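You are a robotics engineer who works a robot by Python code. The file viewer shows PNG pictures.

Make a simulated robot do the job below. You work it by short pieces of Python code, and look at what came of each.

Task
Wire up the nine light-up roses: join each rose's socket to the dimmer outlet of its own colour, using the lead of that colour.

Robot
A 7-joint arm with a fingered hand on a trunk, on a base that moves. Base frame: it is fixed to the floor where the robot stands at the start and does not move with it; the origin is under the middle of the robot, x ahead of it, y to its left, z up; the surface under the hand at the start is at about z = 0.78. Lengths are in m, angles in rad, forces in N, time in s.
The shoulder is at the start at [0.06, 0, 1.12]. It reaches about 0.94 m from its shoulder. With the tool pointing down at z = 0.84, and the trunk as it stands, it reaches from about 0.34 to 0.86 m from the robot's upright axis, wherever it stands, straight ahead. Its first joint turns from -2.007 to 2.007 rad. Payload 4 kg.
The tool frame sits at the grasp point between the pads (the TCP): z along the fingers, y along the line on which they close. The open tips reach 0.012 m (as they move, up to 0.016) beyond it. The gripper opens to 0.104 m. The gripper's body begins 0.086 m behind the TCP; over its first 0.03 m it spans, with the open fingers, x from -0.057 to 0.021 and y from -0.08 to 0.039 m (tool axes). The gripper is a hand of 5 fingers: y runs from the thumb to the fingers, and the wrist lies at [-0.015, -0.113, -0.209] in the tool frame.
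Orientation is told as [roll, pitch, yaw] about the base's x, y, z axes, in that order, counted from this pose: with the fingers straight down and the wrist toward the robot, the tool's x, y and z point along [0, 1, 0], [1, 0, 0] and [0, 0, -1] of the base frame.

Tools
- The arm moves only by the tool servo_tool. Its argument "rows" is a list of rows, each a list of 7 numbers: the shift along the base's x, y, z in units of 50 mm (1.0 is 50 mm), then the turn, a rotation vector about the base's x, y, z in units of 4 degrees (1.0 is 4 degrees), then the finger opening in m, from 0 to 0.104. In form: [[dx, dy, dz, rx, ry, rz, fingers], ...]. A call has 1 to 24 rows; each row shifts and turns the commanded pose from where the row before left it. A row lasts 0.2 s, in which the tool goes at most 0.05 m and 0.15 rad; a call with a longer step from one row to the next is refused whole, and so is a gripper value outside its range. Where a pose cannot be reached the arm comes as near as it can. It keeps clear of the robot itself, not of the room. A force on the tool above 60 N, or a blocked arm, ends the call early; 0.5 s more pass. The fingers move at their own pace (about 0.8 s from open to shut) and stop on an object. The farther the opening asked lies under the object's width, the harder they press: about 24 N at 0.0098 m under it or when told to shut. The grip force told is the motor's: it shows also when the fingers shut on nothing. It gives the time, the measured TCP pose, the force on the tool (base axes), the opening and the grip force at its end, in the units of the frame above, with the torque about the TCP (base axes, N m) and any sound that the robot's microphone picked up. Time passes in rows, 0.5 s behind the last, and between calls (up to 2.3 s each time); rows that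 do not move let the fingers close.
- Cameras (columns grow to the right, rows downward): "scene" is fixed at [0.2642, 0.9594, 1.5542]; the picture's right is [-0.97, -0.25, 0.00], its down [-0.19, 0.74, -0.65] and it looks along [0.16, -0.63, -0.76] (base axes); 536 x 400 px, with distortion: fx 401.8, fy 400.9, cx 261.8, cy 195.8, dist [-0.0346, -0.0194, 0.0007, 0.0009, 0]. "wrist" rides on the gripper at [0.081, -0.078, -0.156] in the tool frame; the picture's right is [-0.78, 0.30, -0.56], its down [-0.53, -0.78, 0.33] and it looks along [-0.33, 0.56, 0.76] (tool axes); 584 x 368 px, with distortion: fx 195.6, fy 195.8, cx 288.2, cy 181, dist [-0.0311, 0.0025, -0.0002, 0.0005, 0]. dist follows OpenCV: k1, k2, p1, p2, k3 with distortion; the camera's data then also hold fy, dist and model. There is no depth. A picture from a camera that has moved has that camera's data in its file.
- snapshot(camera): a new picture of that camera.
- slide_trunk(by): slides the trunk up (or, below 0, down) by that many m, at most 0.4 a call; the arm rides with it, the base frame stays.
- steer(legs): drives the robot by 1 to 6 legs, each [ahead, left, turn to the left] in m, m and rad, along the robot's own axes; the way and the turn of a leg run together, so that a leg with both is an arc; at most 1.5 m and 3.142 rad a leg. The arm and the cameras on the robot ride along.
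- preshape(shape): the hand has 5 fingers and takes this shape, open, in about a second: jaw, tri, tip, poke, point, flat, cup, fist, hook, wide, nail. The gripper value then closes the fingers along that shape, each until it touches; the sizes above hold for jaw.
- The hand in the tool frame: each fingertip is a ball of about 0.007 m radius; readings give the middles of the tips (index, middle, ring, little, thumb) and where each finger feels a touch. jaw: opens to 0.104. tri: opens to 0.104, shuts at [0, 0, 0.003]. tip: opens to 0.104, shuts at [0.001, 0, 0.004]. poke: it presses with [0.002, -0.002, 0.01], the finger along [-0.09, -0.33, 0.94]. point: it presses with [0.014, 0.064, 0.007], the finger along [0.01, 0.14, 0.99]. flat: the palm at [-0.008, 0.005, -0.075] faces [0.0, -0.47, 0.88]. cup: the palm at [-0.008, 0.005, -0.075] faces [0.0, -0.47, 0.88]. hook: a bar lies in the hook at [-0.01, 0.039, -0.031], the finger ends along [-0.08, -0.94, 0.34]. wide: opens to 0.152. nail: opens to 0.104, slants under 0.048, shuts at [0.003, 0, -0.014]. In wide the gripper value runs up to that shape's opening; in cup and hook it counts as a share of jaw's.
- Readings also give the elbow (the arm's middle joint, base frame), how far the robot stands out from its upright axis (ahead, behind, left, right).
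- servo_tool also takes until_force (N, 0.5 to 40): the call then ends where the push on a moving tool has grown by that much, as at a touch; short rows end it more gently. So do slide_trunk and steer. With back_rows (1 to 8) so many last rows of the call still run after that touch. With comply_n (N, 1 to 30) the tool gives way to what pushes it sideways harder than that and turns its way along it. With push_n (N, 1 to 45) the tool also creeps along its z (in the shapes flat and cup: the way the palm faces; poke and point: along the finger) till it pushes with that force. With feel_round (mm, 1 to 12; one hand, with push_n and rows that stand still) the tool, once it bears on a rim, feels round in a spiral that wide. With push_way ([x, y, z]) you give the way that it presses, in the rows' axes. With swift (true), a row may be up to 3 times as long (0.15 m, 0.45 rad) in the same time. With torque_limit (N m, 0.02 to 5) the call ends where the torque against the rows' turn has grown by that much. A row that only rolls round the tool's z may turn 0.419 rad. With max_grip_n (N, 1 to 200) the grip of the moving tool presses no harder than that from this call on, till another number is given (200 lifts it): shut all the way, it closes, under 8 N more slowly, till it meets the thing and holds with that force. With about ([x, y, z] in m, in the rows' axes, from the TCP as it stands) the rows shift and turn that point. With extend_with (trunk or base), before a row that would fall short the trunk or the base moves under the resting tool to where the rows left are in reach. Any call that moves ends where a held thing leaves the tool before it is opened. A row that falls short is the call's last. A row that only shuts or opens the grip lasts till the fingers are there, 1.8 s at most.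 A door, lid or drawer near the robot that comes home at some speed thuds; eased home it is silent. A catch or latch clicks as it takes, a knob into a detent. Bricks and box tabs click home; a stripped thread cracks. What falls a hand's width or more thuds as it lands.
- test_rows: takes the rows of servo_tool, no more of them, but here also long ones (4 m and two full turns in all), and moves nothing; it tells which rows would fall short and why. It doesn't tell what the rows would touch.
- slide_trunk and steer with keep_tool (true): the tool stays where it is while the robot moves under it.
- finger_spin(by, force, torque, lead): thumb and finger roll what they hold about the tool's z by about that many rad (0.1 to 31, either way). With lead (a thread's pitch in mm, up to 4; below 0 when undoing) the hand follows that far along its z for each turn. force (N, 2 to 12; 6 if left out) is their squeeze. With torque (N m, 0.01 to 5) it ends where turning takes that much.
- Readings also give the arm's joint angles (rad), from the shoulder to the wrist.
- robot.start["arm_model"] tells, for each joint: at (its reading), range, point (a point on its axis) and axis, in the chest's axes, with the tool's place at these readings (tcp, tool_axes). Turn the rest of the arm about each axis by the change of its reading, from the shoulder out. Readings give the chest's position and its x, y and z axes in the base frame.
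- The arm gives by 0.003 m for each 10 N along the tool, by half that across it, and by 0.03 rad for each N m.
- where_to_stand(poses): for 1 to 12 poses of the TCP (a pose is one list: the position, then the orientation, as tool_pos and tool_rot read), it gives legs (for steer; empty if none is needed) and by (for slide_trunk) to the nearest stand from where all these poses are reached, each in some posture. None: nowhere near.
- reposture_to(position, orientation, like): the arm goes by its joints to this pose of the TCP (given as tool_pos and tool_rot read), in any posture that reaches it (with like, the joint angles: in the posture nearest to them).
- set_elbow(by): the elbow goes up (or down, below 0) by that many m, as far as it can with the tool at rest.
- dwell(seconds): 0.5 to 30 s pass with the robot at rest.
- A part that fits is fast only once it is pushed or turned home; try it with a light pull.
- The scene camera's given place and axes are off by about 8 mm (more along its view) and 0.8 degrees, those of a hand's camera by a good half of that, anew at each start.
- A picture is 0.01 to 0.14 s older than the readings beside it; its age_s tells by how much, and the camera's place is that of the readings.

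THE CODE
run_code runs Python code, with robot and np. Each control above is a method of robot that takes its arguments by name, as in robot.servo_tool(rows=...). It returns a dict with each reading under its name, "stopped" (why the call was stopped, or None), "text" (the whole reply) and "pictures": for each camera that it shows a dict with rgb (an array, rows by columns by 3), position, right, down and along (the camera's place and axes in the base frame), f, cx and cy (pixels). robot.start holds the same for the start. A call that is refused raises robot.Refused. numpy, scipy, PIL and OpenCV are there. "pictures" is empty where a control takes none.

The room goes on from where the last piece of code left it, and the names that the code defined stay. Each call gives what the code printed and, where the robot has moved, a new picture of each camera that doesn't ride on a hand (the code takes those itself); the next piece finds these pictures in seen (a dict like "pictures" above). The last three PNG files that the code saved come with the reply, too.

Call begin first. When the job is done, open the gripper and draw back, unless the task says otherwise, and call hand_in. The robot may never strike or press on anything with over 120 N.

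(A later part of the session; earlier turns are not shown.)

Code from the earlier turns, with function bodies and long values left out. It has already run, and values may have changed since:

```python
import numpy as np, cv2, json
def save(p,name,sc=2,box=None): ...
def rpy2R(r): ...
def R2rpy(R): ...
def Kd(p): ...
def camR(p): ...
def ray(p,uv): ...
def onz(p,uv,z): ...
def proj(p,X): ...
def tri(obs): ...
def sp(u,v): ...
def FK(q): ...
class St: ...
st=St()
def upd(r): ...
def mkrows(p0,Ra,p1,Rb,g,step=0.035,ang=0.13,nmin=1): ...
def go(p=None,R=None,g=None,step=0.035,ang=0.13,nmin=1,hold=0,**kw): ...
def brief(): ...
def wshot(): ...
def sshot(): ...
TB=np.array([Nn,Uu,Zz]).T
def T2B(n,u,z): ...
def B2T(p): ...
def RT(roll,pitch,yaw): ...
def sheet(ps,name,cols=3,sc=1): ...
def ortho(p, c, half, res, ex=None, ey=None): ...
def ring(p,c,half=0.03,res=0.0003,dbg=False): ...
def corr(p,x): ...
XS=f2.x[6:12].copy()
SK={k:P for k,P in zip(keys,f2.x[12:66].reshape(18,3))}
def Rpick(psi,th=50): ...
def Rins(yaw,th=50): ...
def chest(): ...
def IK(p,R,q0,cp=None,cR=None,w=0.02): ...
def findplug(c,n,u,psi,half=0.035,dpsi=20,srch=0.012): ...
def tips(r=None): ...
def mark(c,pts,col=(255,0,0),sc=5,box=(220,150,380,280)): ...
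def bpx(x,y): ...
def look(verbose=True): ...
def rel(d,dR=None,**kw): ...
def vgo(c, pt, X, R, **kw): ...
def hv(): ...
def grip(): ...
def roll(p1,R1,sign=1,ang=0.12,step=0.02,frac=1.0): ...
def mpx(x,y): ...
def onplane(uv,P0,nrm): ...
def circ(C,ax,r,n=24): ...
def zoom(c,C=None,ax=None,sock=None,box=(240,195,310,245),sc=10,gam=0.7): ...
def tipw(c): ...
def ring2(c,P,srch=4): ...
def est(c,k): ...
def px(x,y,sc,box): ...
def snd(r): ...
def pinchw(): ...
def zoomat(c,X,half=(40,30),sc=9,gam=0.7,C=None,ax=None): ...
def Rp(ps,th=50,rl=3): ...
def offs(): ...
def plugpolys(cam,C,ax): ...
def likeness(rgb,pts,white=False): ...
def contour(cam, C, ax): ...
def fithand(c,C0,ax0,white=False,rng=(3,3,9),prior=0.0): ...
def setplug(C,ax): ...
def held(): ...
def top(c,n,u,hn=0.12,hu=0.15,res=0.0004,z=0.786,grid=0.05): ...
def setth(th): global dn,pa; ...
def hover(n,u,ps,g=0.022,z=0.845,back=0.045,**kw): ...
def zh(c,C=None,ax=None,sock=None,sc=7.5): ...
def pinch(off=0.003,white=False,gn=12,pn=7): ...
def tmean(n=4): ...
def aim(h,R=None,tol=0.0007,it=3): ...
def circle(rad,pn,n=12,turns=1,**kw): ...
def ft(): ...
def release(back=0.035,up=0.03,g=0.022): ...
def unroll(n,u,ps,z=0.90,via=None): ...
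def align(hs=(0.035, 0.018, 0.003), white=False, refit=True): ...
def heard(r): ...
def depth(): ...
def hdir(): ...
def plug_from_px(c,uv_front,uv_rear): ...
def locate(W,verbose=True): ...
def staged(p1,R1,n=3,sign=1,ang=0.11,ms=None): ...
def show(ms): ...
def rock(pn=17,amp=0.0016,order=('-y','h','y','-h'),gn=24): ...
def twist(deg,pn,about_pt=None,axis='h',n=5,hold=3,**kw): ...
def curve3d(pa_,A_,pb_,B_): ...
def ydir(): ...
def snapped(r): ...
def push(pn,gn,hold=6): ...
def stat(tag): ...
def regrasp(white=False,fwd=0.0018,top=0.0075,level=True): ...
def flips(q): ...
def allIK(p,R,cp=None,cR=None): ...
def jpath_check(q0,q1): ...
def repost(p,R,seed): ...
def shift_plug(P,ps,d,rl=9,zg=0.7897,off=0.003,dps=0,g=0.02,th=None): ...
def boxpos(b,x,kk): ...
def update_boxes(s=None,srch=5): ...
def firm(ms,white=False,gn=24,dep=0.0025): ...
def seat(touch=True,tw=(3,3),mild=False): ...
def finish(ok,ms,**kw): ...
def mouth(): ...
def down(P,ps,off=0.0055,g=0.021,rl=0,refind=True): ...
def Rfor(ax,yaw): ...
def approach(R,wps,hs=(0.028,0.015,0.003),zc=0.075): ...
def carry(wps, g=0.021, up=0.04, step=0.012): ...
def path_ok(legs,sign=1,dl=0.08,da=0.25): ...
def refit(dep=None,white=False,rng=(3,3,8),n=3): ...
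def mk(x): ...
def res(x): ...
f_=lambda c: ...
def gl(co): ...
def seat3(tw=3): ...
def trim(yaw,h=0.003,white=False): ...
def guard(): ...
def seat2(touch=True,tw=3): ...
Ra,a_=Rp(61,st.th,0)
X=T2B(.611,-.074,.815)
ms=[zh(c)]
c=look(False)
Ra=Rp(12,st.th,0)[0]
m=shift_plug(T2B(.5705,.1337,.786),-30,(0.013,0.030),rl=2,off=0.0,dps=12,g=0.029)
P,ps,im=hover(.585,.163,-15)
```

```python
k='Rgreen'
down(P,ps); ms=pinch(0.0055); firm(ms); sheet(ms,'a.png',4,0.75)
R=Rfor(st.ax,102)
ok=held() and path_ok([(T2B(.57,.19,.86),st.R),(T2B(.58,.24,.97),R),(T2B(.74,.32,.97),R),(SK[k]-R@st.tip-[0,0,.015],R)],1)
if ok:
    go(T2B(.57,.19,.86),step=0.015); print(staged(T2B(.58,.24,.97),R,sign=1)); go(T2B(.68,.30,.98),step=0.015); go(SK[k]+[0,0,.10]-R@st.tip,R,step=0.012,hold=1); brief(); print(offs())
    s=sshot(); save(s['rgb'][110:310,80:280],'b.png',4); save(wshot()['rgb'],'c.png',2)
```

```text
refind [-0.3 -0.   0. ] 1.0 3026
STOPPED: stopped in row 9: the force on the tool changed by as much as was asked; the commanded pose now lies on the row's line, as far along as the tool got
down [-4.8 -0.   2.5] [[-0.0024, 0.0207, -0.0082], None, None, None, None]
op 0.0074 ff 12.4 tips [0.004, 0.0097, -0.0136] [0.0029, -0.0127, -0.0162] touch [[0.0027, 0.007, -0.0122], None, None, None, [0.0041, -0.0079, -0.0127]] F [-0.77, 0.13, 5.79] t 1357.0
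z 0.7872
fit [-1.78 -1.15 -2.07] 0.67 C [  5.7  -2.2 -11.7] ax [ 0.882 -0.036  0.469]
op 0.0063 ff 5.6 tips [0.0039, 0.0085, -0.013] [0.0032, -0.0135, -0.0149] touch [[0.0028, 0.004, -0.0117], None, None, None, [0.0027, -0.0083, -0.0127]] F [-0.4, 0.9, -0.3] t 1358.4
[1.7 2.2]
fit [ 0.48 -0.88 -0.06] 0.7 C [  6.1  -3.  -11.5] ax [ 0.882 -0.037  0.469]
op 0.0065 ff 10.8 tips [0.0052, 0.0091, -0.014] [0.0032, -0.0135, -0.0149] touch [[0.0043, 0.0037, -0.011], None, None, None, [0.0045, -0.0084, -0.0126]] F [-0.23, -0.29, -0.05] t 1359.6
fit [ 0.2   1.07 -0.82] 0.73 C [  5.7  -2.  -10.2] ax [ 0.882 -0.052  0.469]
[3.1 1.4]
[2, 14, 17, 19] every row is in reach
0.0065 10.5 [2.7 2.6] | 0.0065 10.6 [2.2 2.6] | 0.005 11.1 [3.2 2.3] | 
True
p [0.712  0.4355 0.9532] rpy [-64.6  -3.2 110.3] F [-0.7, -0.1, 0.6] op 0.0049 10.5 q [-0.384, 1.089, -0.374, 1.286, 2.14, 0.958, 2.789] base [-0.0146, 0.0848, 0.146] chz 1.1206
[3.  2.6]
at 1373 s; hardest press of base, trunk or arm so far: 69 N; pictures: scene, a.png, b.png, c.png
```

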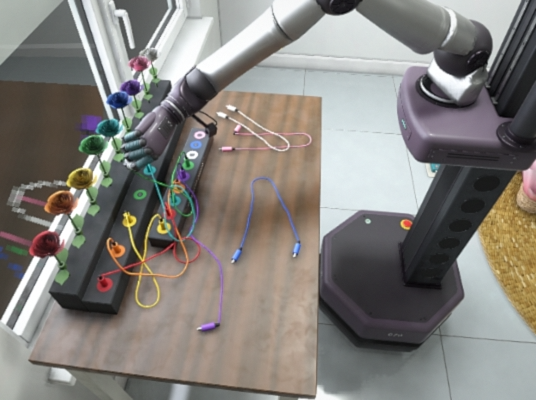

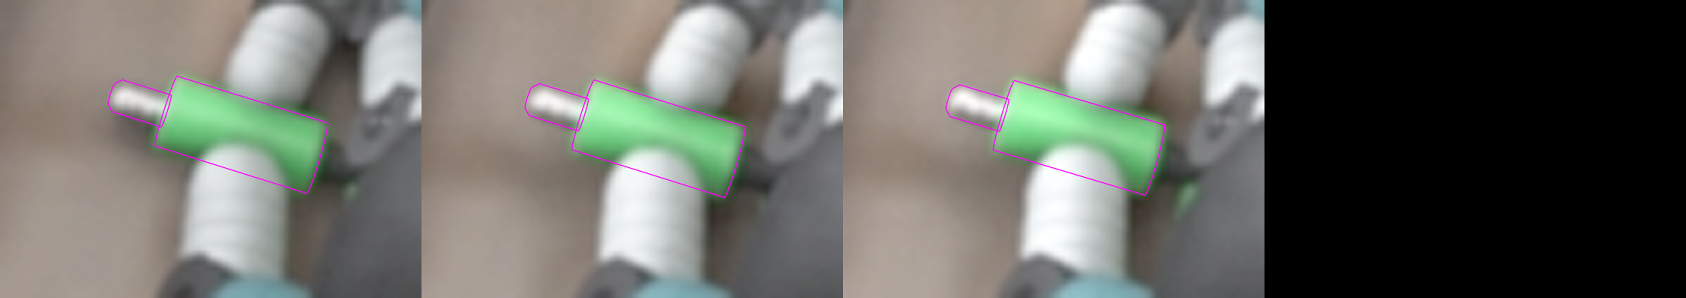

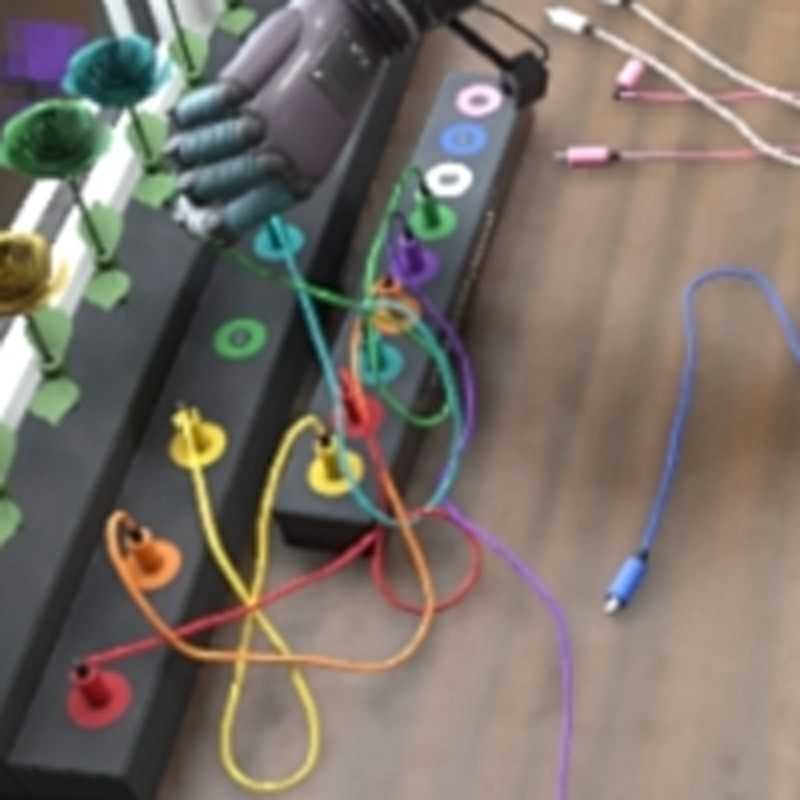

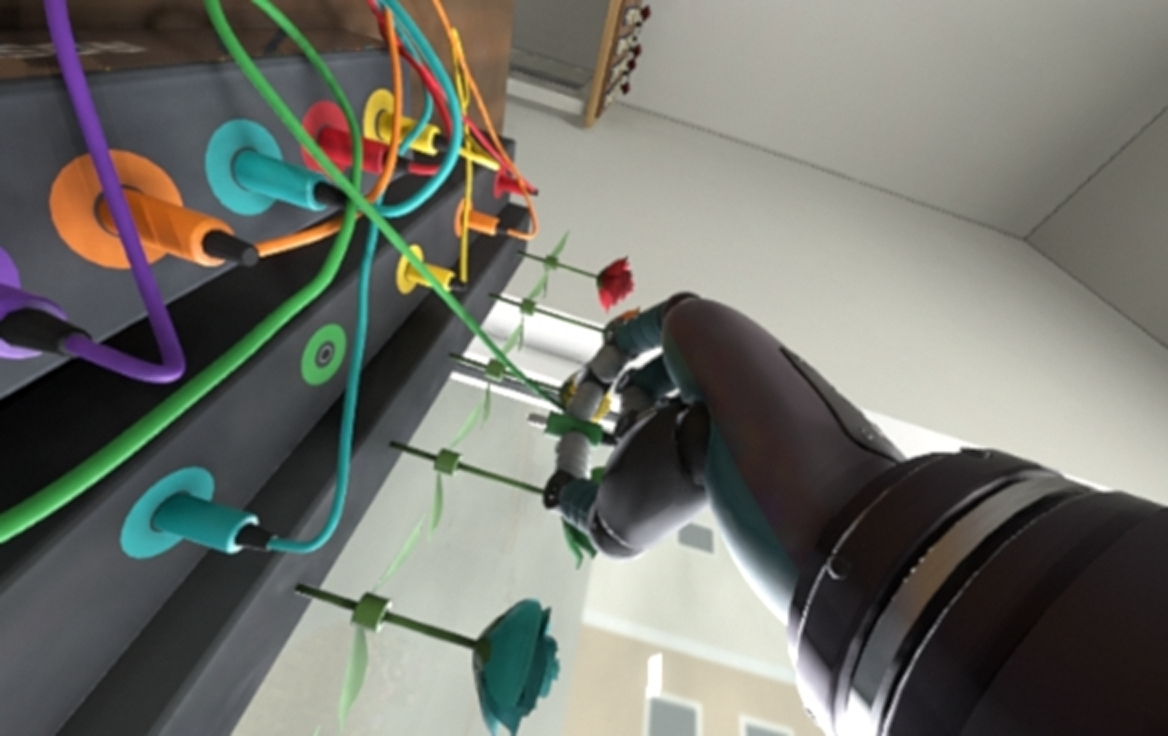

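```python
m=refit(n=1); R=Rfor(st.ax,102)
ok=approach(R,[],hs=(0.028,0.015)); c=st.c; save(zh(c,st.C,st.ax,k,sc=10),'a.png',1); save(c['rgb'],'b.png',2); print(offs(),st.r['opening'],st.r.get('touch'))
```

```text
fit [-0.46 -0.74 -0.9 ] 0.6 C [ 4.6 -3.1 -9.3] ax [ 0.881 -0.067  0.468]
offs [3.  3.2] dep 0.0038
F(nuz) [ 0.3 -0.1 -0.1] T [0. 0. 0.]
p [0.71   0.4356 0.8948] rpy [-64.3  -4.  110.2] F [-0.2, -0.6, 0.4] op 0.0049 10.8 q [-0.356, 1.213, -0.337, 1.232, 2.206, 0.977, 2.71] base [-0.0146, 0.0848, 0.146] chz 1.1201
est [ 0.1  0.8 41.9] filt [ 0.1  0.8 41.9] rings 1 ax [2.1 0.6]
est [ 1.1  0.2 27.7] filt [ 0.4  0.1 27.9] rings 0 ax [2.2 0.6]
est [ 1.  -1.  17.5] filt [ 0.3 -0.3 15.7] rings 0 ax [2.2 0.7]
F(nuz) [-0.2  0.3  0.6] T [ 0.01 -0.01  0.  ] cam [0.6053 0.2154 0.8581]
[2.1 3.8] 0.0049 [[0.004, 0.0043, -0.0114], None, None, None, [0.0029, -0.0077, -0.0115]]
at 1377 s; hardest press of base, trunk or arm so far: 69 N; pictures: scene, a.png, b.png
```

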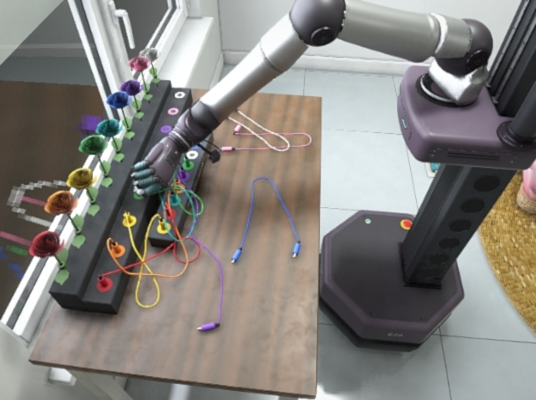

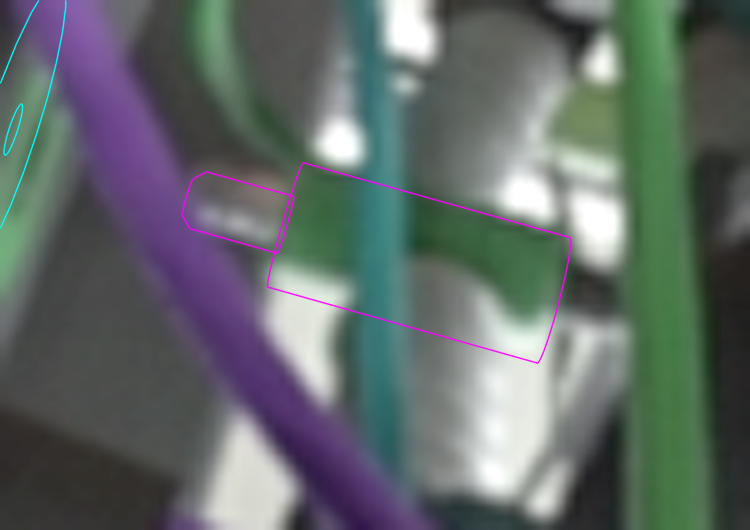

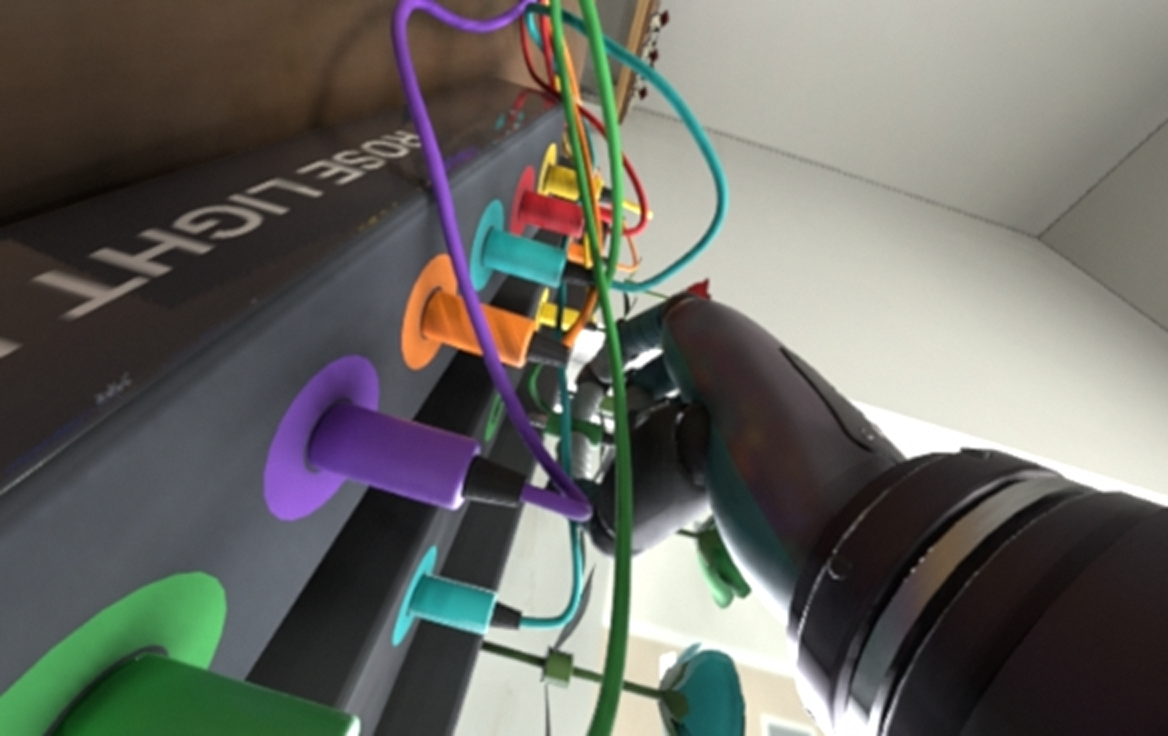

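```python
rel(np.array([0,0,0.003])-st.m,step=0.004,hold=1); c=look(False); print(c['nring'],B2T(tipw(c)-SK[k])*1000,ft(),offs(),st.r['opening']); save(zh(c,st.C,st.ax,k,sc=10),'a.png',1); save(zh(c,sc=10),'b.png',1)
```

```text
1 [-0.3168  0.5776  3.3148] F(nuz) [-0.2  0.2 -0.1] T [ 0.01 -0.02  0.  ] [2.2 1.9] 0.0049
at 1379 s; hardest press of base, trunk or arm so far: 69 N; pictures: scene, a.png, b.png
```

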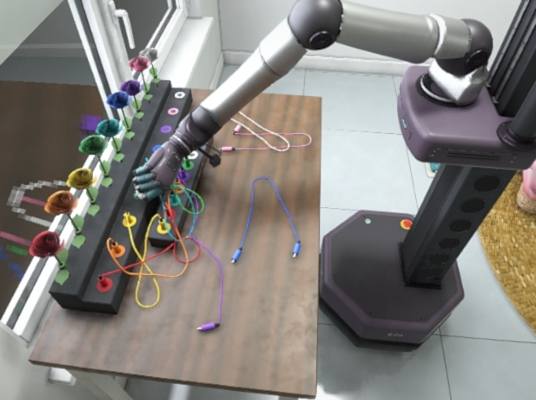

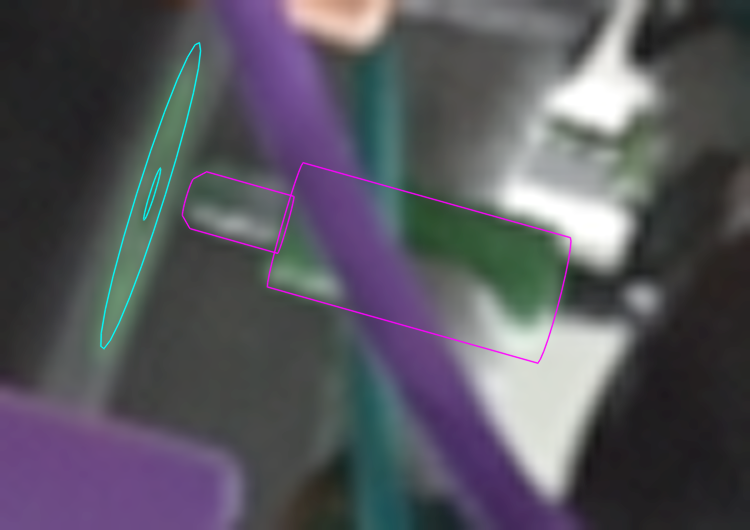

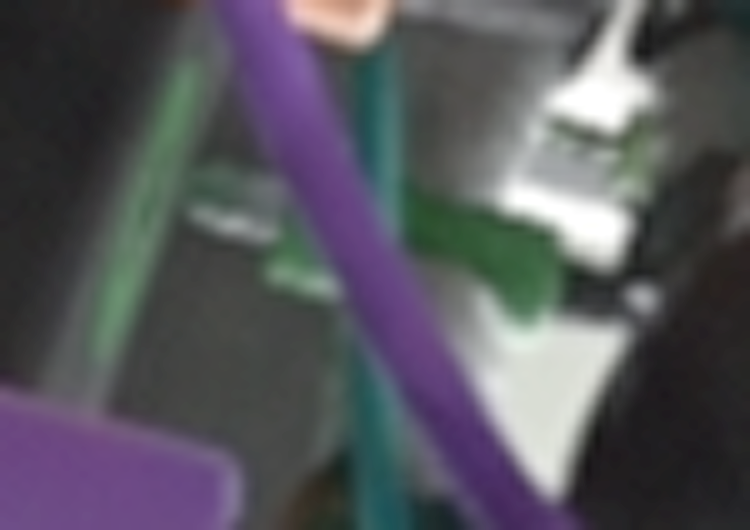

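```python
rel(-0.0011*ydir(),step=0.002); ok,ms=seat2(tw=2.5); finish(ok,ms,up=0.05,back=0.02)
```

```text
STOPPED: stopped in row 7: the force on the tool changed by as much as was asked; the commanded pose now lies on the row's line, as far along as the tool got
touch d 0.2 Fh -0.1 Fy 0.0 Fz 0.6 [1.6 2.9] eh 2.3 0.0038 10.7 []
4 -2.9 F(nuz) [ 0.7 -0.5  2.2] T [-0.04  0.09  0.01] 0.0033 22.0 []
8 -5.7 F(nuz) [-0.  -2.1  6.3] T [-0.07  0.1   0.03] 0.0033 21.4 []
13 -8.6 F(nuz) [ 0.8 -1.1 11.7] T [-0.08  0.2   0.  ] 0.0033 22.5 []
17 -13.8 F(nuz) [-0.4 -0.9 13.7] T [-0.04  0.28  0.  ] 0.0035 23.9 ['heard: snap']
16 -13.9 F(nuz) [ 0.  -0.5 16. ] T [-0.06  0.29  0.  ] 0.0035 24.1 []
end d -13.9 Fh 0.1 Fy -0.5 Fz 16.0 [4.9 3.6] eh -0.0 0.0035 24.1 []
SNAP
rel F(nuz) [0.7 0.3 1.2] T [-0.05  0.03  0.02] None
F(nuz) [-0.6 -0.1  0. ] T [ 0.    0.01 -0.01]
at 1397 s; hardest press of base, trunk or arm so far: 69 N; pictures: scene, a.png
```

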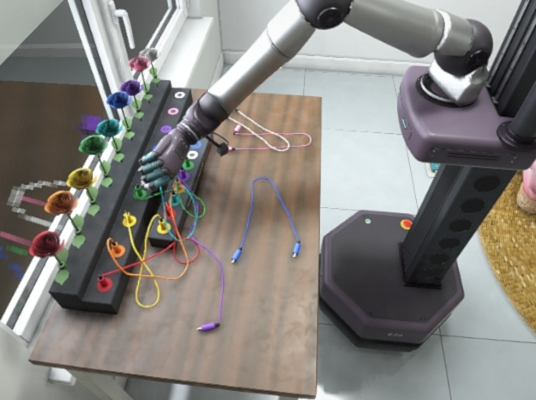

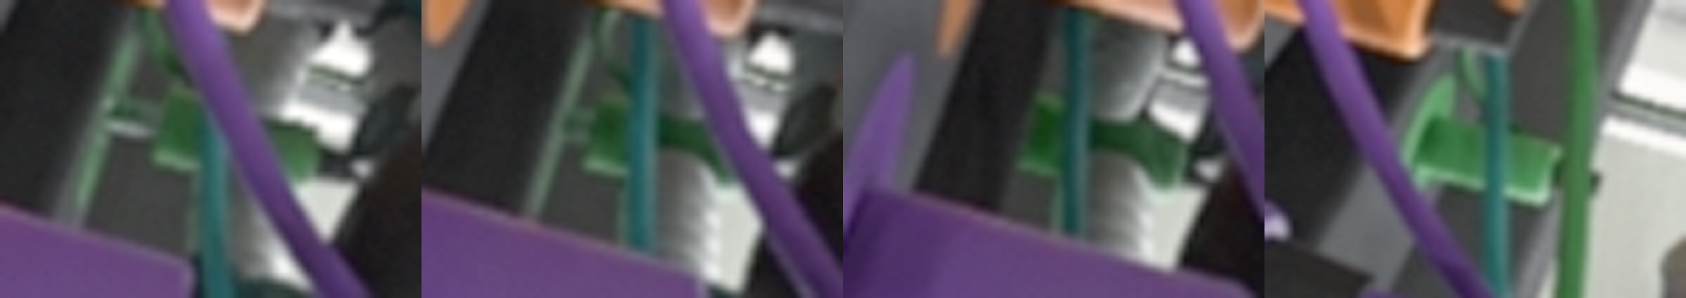

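```python
k='Dwhite'
go(T2B(.70,.30,.98),step=0.02); Ra=Rp(-20,st.th,0)[0]
if path_ok([(T2B(.58,.22,1.0),st.R),(T2B(.55,.05,.96),Ra),(T2B(.62,-.04,.78),Rp(-30,st.th,0)[0])],-1):
    unroll(.55,.05,-20,z=0.97,via=(.58,.22,1.0)); brief()
    P,ps,im=hover(.627,-.046,-30); save(im,'a.png',1.5); save(top(st.c,.60,-0.03,.08,.13,0.0003),'b.png',1)
```

```text
[2, 14, 17] every row is in reach
p [0.5409 0.1259 0.956 ] rpy [  27.8   -0.5 -101.8] F [1.0, 1.1, 0.3] op 0.0231 0.0 q [-0.993, 0.991, -1.063, 1.782, 0.045, 0.731, 2.262] base [-0.0146, 0.0848, 0.146] chz 1.1221
plug [ 0.6255 -0.0465  0.786 ] -27.0 3223
at 1409 s; hardest press of base, trunk or arm so far: 69 N; pictures: scene, a.png, b.png
```

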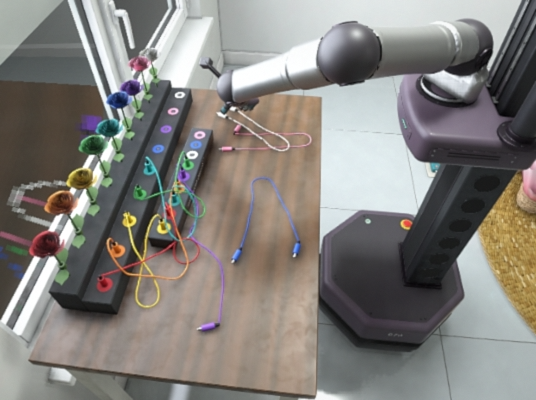

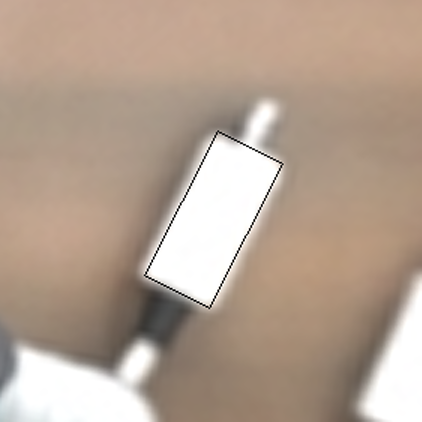

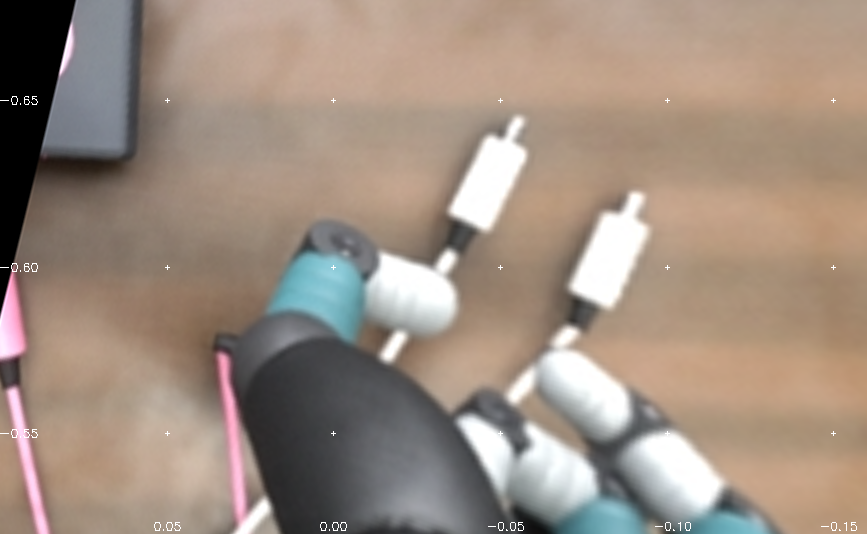

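```python
down(P,ps,g=0.019,refind=False); c=st.c; z_=(c['TP']+c['TR']@st.G)[2]; print(z_)
if z_<0.7905:
    ms=pinch(0.0055,white=True); firm(ms,white=True); sheet(ms,'a.png',4,0.9)
else: save(zh(c),'a.png',1)
```

```text
STOPPED: stopped in row 7: the force on the tool changed by as much as was asked; the commanded pose now lies on the row's line, as far along as the tool got
down [-4.7  1.8  2.7] None
0.7886532661520798
op 0.007 ff 11.9 tips [0.0042, 0.0089, -0.0141] [0.0026, -0.013, -0.0154] touch [[0.0048, 0.0066, -0.0117], None, None, None, [0.0029, -0.0084, -0.0119]] F [-0.53, 0.33, 5.6] t 1417.9
z 0.7876
fit [-0.29 -0.99 -0.  ] 0.75 C [  6.9  -2.  -10.7] ax [ 0.883 -0.     0.469]
op 0.0065 ff 5.2 tips [0.0039, 0.0088, -0.0128] [0.0033, -0.0126, -0.0147] touch [[0.0032, 0.005, -0.0141], None, None, None, [0.0021, -0.0072, -0.014]] F [0.3, -0.3, 0.5] t 1419.4
[-0.8  1.2]
fit [-0.24 -0.8  -2.19] 0.74 C [  6.6  -2.8 -10.8] ax [ 0.882 -0.038  0.469]
op 0.0055 ff 10.9 tips [0.006, 0.0092, -0.0129] [0.0033, -0.0126, -0.0147] touch [[0.0055, 0.004, -0.0118], None, None, None, [0.0052, -0.0082, -0.0115]] F [-0.26, -0.1, -0.26] t 1420.6
fit [ 0.58  0.26 -1.71] 0.73 C [ 6.7 -2.6 -9.7] ax [ 0.881 -0.068  0.468]
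[1.2 1.9]
at 1421 s; hardest press of base, trunk or arm so far: 69 N; pictures: scene
```

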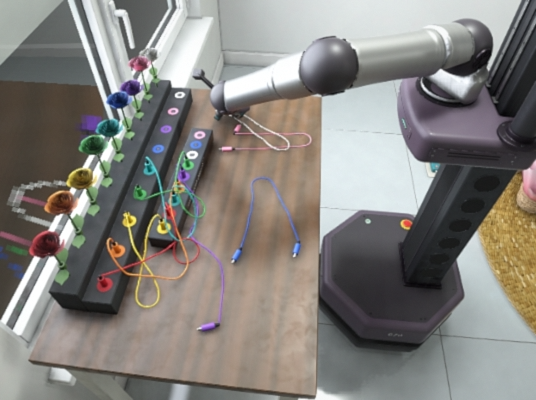

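```python
sheet(ms,'c.png',4,0.75)
R=Rfor(st.ax,123)
ok=held() and path_ok([(T2B(.59,.0,.85),st.R),(T2B(.57,.10,.91),R),(T2B(.65,.15,.915),R),(SK[k]-R@st.tip-[0,0,.015],R)],1)
if ok:
    go(T2B(.59,.0,.85),step=0.015); print(staged(T2B(.57,.10,.91),R,sign=1)); brief(); print(offs()); c=look(False)
    s=sshot(); save(s['rgb'][90:290,130:330],'b.png',4); save(zh(c,st.C,st.ax,sc=10),'a.png',1)
```

```text
[2, 12, 14, 16] every row is in reach
0.0054 10.7 [1.8 2.4] | 0.0054 10.4 [2.5 2.4] | 0.0053 10.7 [1.8 2.4] | 
True
p [0.5481 0.1782 0.9111] rpy [-64.4  -3.9 131.4] F [-0.1, 0.5, -0.6] op 0.0053 10.7 q [0.236, 1.009, -0.244, 1.656, 1.45, 1.518, 2.375] base [-0.0146, 0.0848, 0.146] chz 1.1227
[1.8 2.4]
at 1430 s; hardest press of base, trunk or arm so far: 69 N; pictures: scene, c.png, b.png, a.png
```

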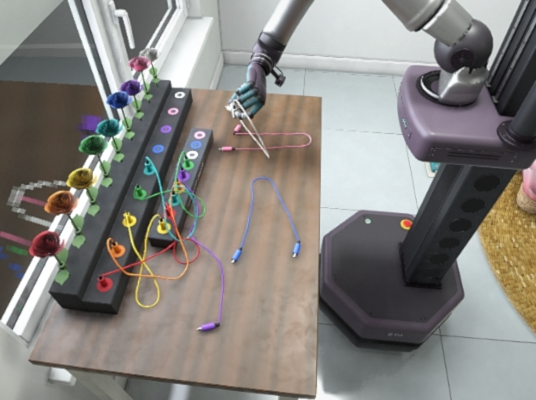

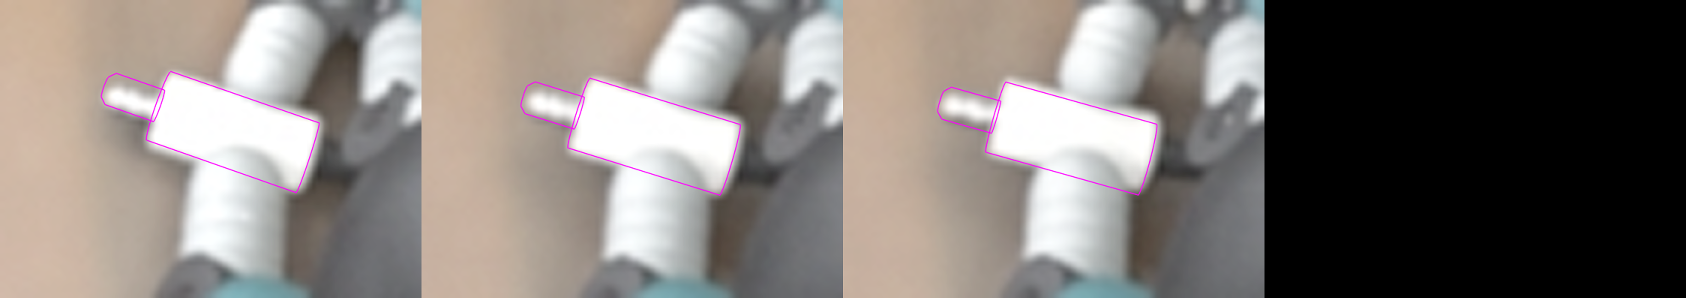

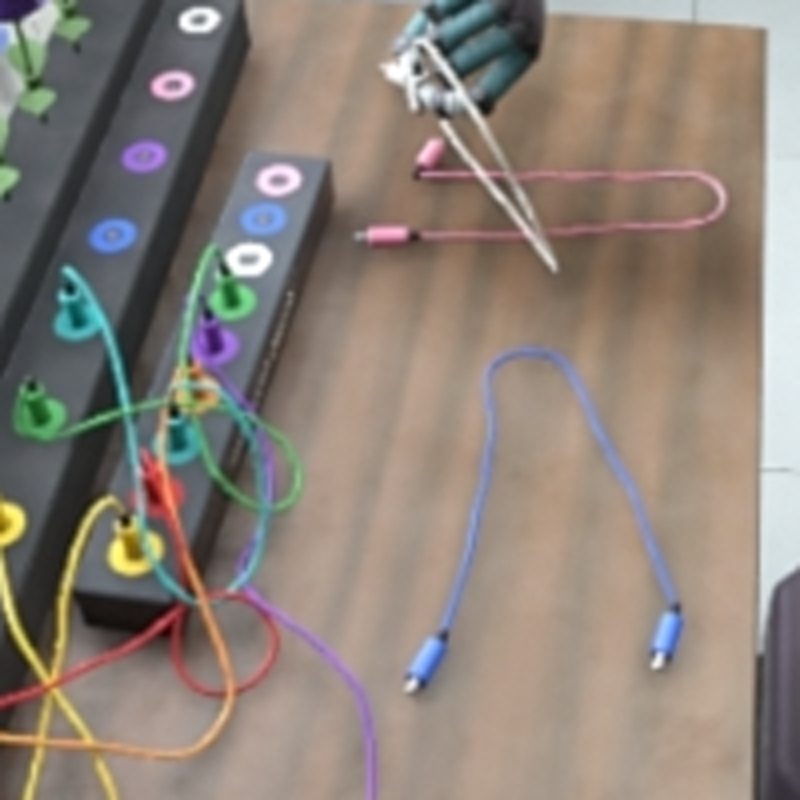

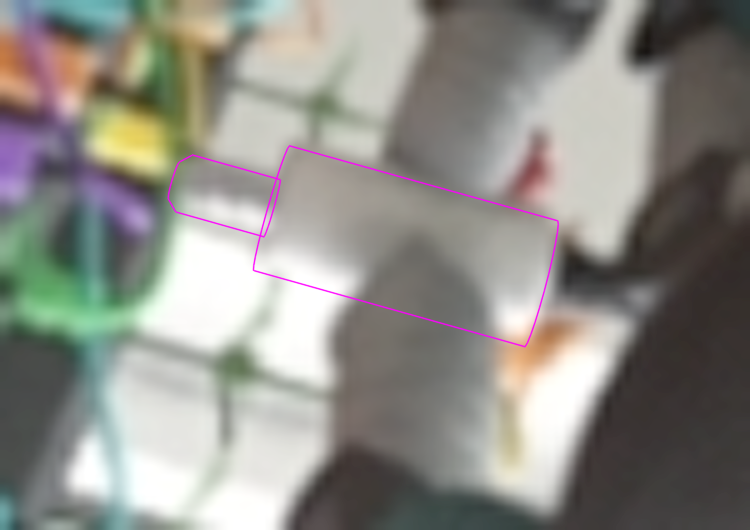

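```python
ok=approach(R,[(.65,.15,.915)]); c=st.c; save(zh(c,st.C,st.ax,k,sc=10),'a.png',1); save(zh(c,sc=10),'b.png',1); print(offs(),st.r['opening'])
```

```text
F(nuz) [ 0.5 -0.3  0.1] T [0.02 0.01 0.04]
p [0.6433 0.2708 0.8816] rpy [-64.4  -4.  131.3] F [-0.1, 0.3, 1.2] op 0.0051 10.8 q [0.112, 1.185, -0.147, 1.307, 1.552, 1.367, 2.585] base [-0.0146, 0.0848, 0.146] chz 1.1225
est [ 0.8  0.7 38.6] filt [ 0.8  0.7 38.6] rings 4 ax [2.1 1.2]
est [ 2.   0.7 29.6] filt [ 1.4  0.1 29.2] rings 4 ax [2.  1.2]
est [ 0.3 -0.3 15.9] filt [ 0.2 -0.1 15.4] rings 2 ax [2.1 1.2]
est [-1.8  0.8  3.3] filt [-1.4  0.9  3. ] rings 2 ax [2.  1.2]
est [ 0.  -0.1  3.3] filt [ 0.2 -0.2  3. ] rings 2 ax [2.  1.2]
F(nuz) [ 0.6 -0.4  0.2] T [-0.02  0.03  0.03] cam [0.5661 0.0121 0.8363]
[1.7 2.2] 0.0051
at 1441 s; hardest press of base, trunk or arm so far: 69 N; pictures: scene, a.png, b.png
```

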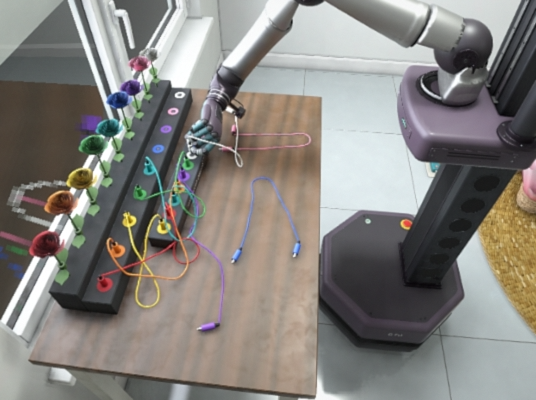

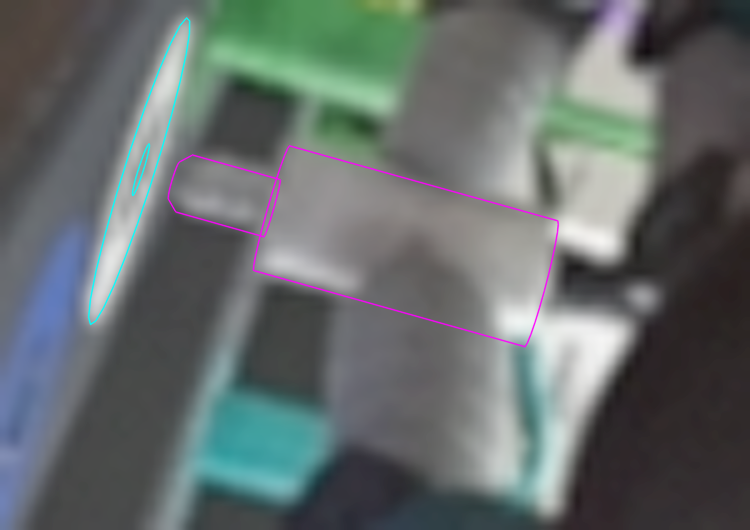

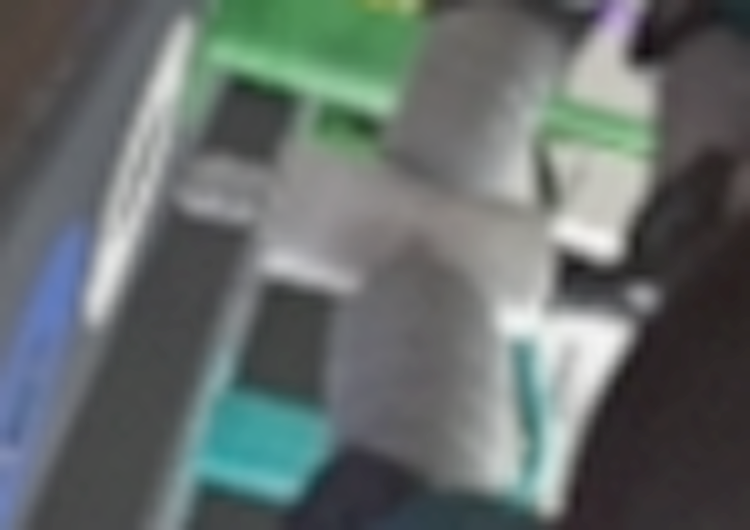

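```python
rel(-0.0004*ydir()); ok,ms=seat2(tw=2.5); finish(ok,ms,up=0.03,back=0.045)
```

```text
STOPPED: stopped in row 10: the force on the tool changed by as much as was asked; the commanded pose now lies on the row's line, as far along as the tool got
touch d -2.1 Fh -0.2 Fy -0.3 Fz -0.4 [1.7 1.8] eh 1.2 0.0051 10.3 []
4 -6.5 F(nuz) [-0.1  0.2  2.3] T [-0.03  0.   -0.02] 0.0043 22.5 []
8 -8.1 F(nuz) [ 0.4 -0.7  6. ] T [-0.03  0.07 -0.01] 0.0043 21.9 []
13 -10.8 F(nuz) [-0.2 -0.6 10.6] T [-0.07  0.1  -0.01] 0.0042 21.8 []
17 -14.1 F(nuz) [-1.2 -1.  13.3] T [-0.04  0.14  0.01] 0.0043 24.4 ['heard: snap']
16 -14.1 F(nuz) [-0.6 -0.9 15.7] T [-0.08  0.13 -0.03] 0.0043 24.1 []
end d -14.1 Fh 1.0 Fy -0.4 Fz 15.7 [2.4 4.5] eh -0.4 0.0043 24.1 []
SNAP
rel F(nuz) [ 0.2 -0.3  0.8] T [ 0.02  0.01 -0.01] None
F(nuz) [-0.4  0.3 -0.3] T [-0.01  0.02 -0.02]
at 1461 s; hardest press of base, trunk or arm so far: 69 N; pictures: scene, a.png
```

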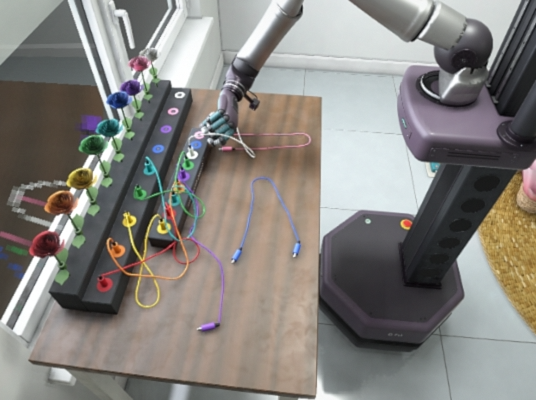

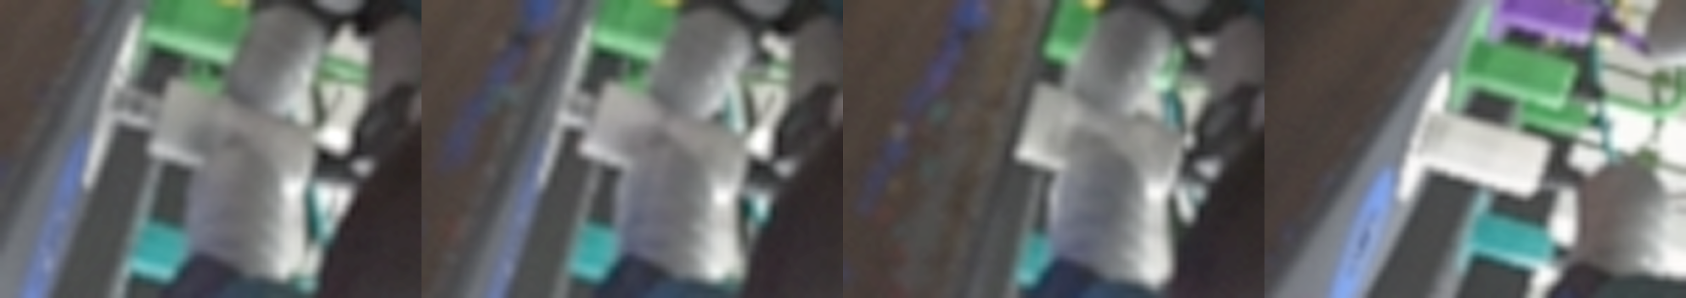

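```python
s=sshot(); m0=cv2.resize(s['rgb'][80:200,160:290],None,fx=6,fy=6,interpolation=cv2.INTER_CUBIC)
rel(TB@np.array([-0.01,-0.06,0.0]),step=0.008,hold=1); print(ft()); s=sshot(); m1=cv2.resize(s['rgb'][80:200,160:290],None,fx=6,fy=6,interpolation=cv2.INTER_CUBIC)
sheet([m0,m1],'a.png',2,1); save(wshot()['rgb'],'b.png',2)
```

```text
F(nuz) [-0.1  0.  -0.1] T [ 0.01  0.03 -0.02]
at 1465 s; hardest press of base, trunk or arm so far: 69 N; pictures: scene, a.png, b.png
```

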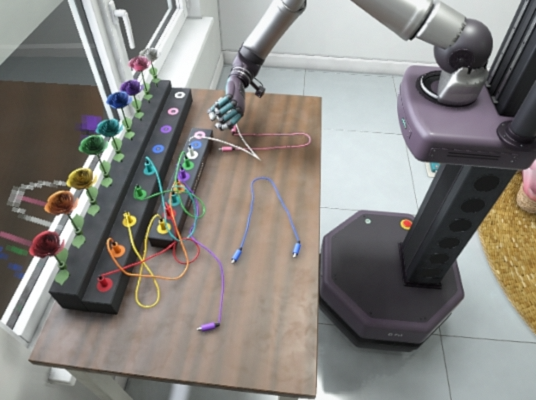

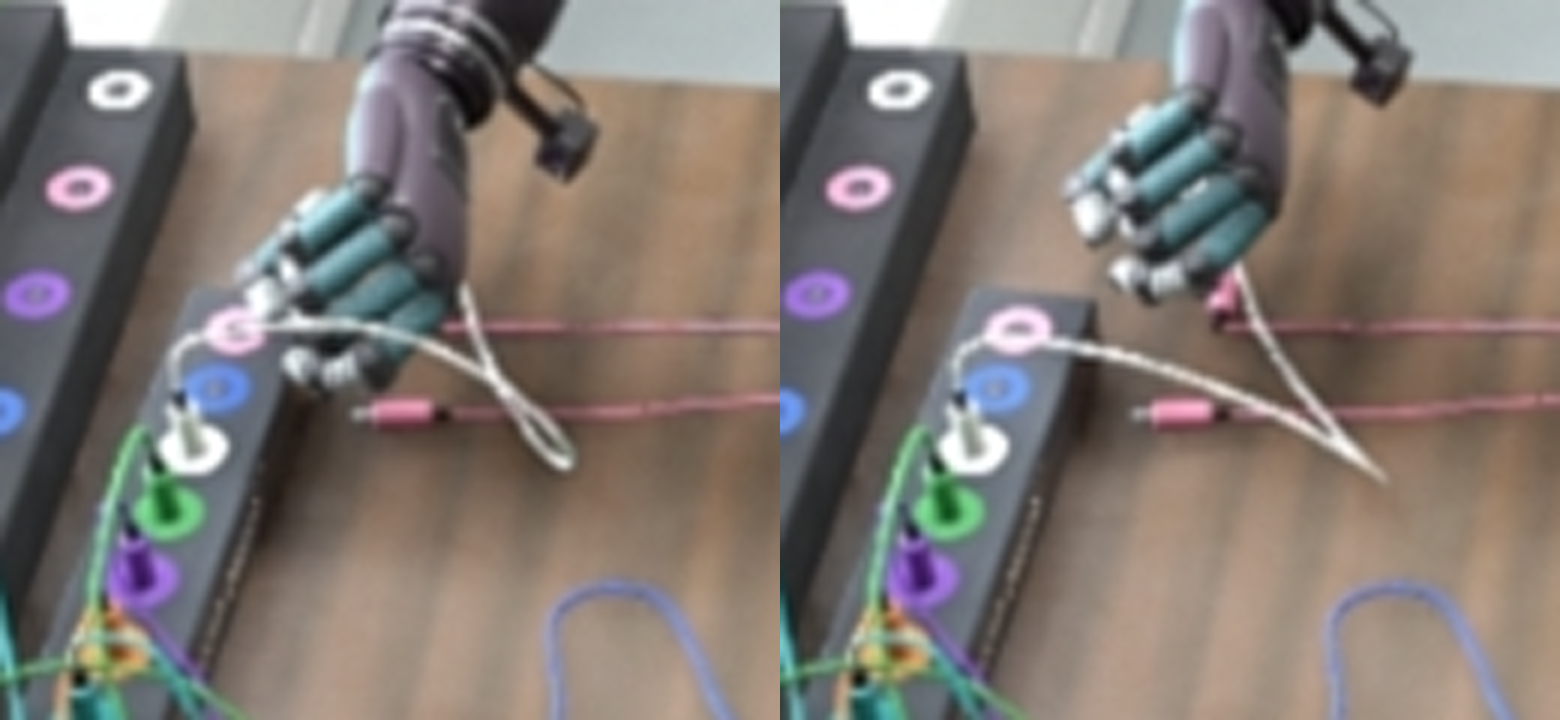

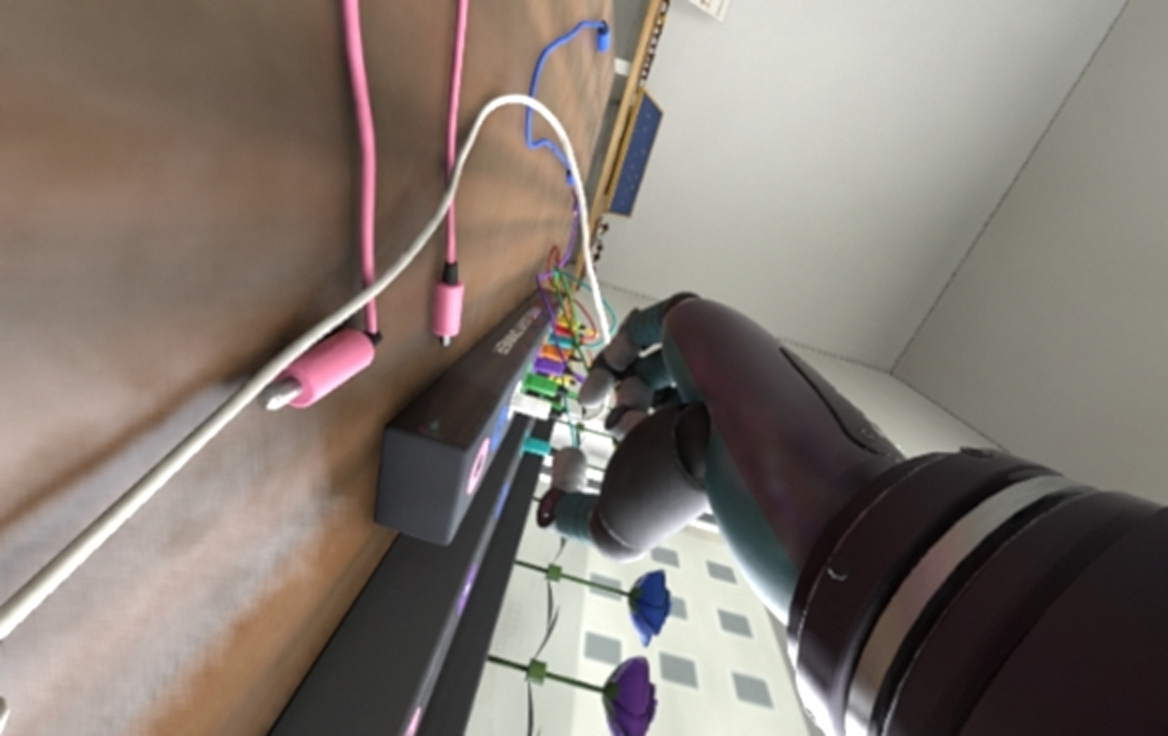

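```python
k='Dblue'
s=sshot(); save(top(corr(s,XS),.50,.28,.19,.22,0.0006),'c.png',1)
go(T2B(.60,.05,.99),step=0.025); Ra=Rp(20,st.th,0)[0]; Rb=Rp(80,st.th,0)[0]
if path_ok([(T2B(.52,.12,1.02),st.R),(T2B(.48,.22,.98),Ra),(T2B(.39,.36,.88),Rb),(T2B(.38,.40,.78),Rb)],-1):
    unroll(.48,.22,20,z=0.99,via=(.52,.12,1.02)); go(T2B(.39,.34,.90),Rb); brief()
    c=look(False); save(top(c,.44,.40,.13,.13,0.0004),'b.png',1)
```

```text
[2, 15, 20, 22] every row is in reach
p [0.3393 0.3899 0.9013] rpy [27.9  0.1 -1.6] F [0.1, 0.3, -0.5] op 0.0229 0.1 q [-1.738, 1.131, -1.185, 2.381, -0.625, -0.733, 2.255] base [-0.0146, 0.0848, 0.146] chz 1.1202
at 1477 s; hardest press of base, trunk or arm so far: 69 N; pictures: scene, c.png, b.png
```

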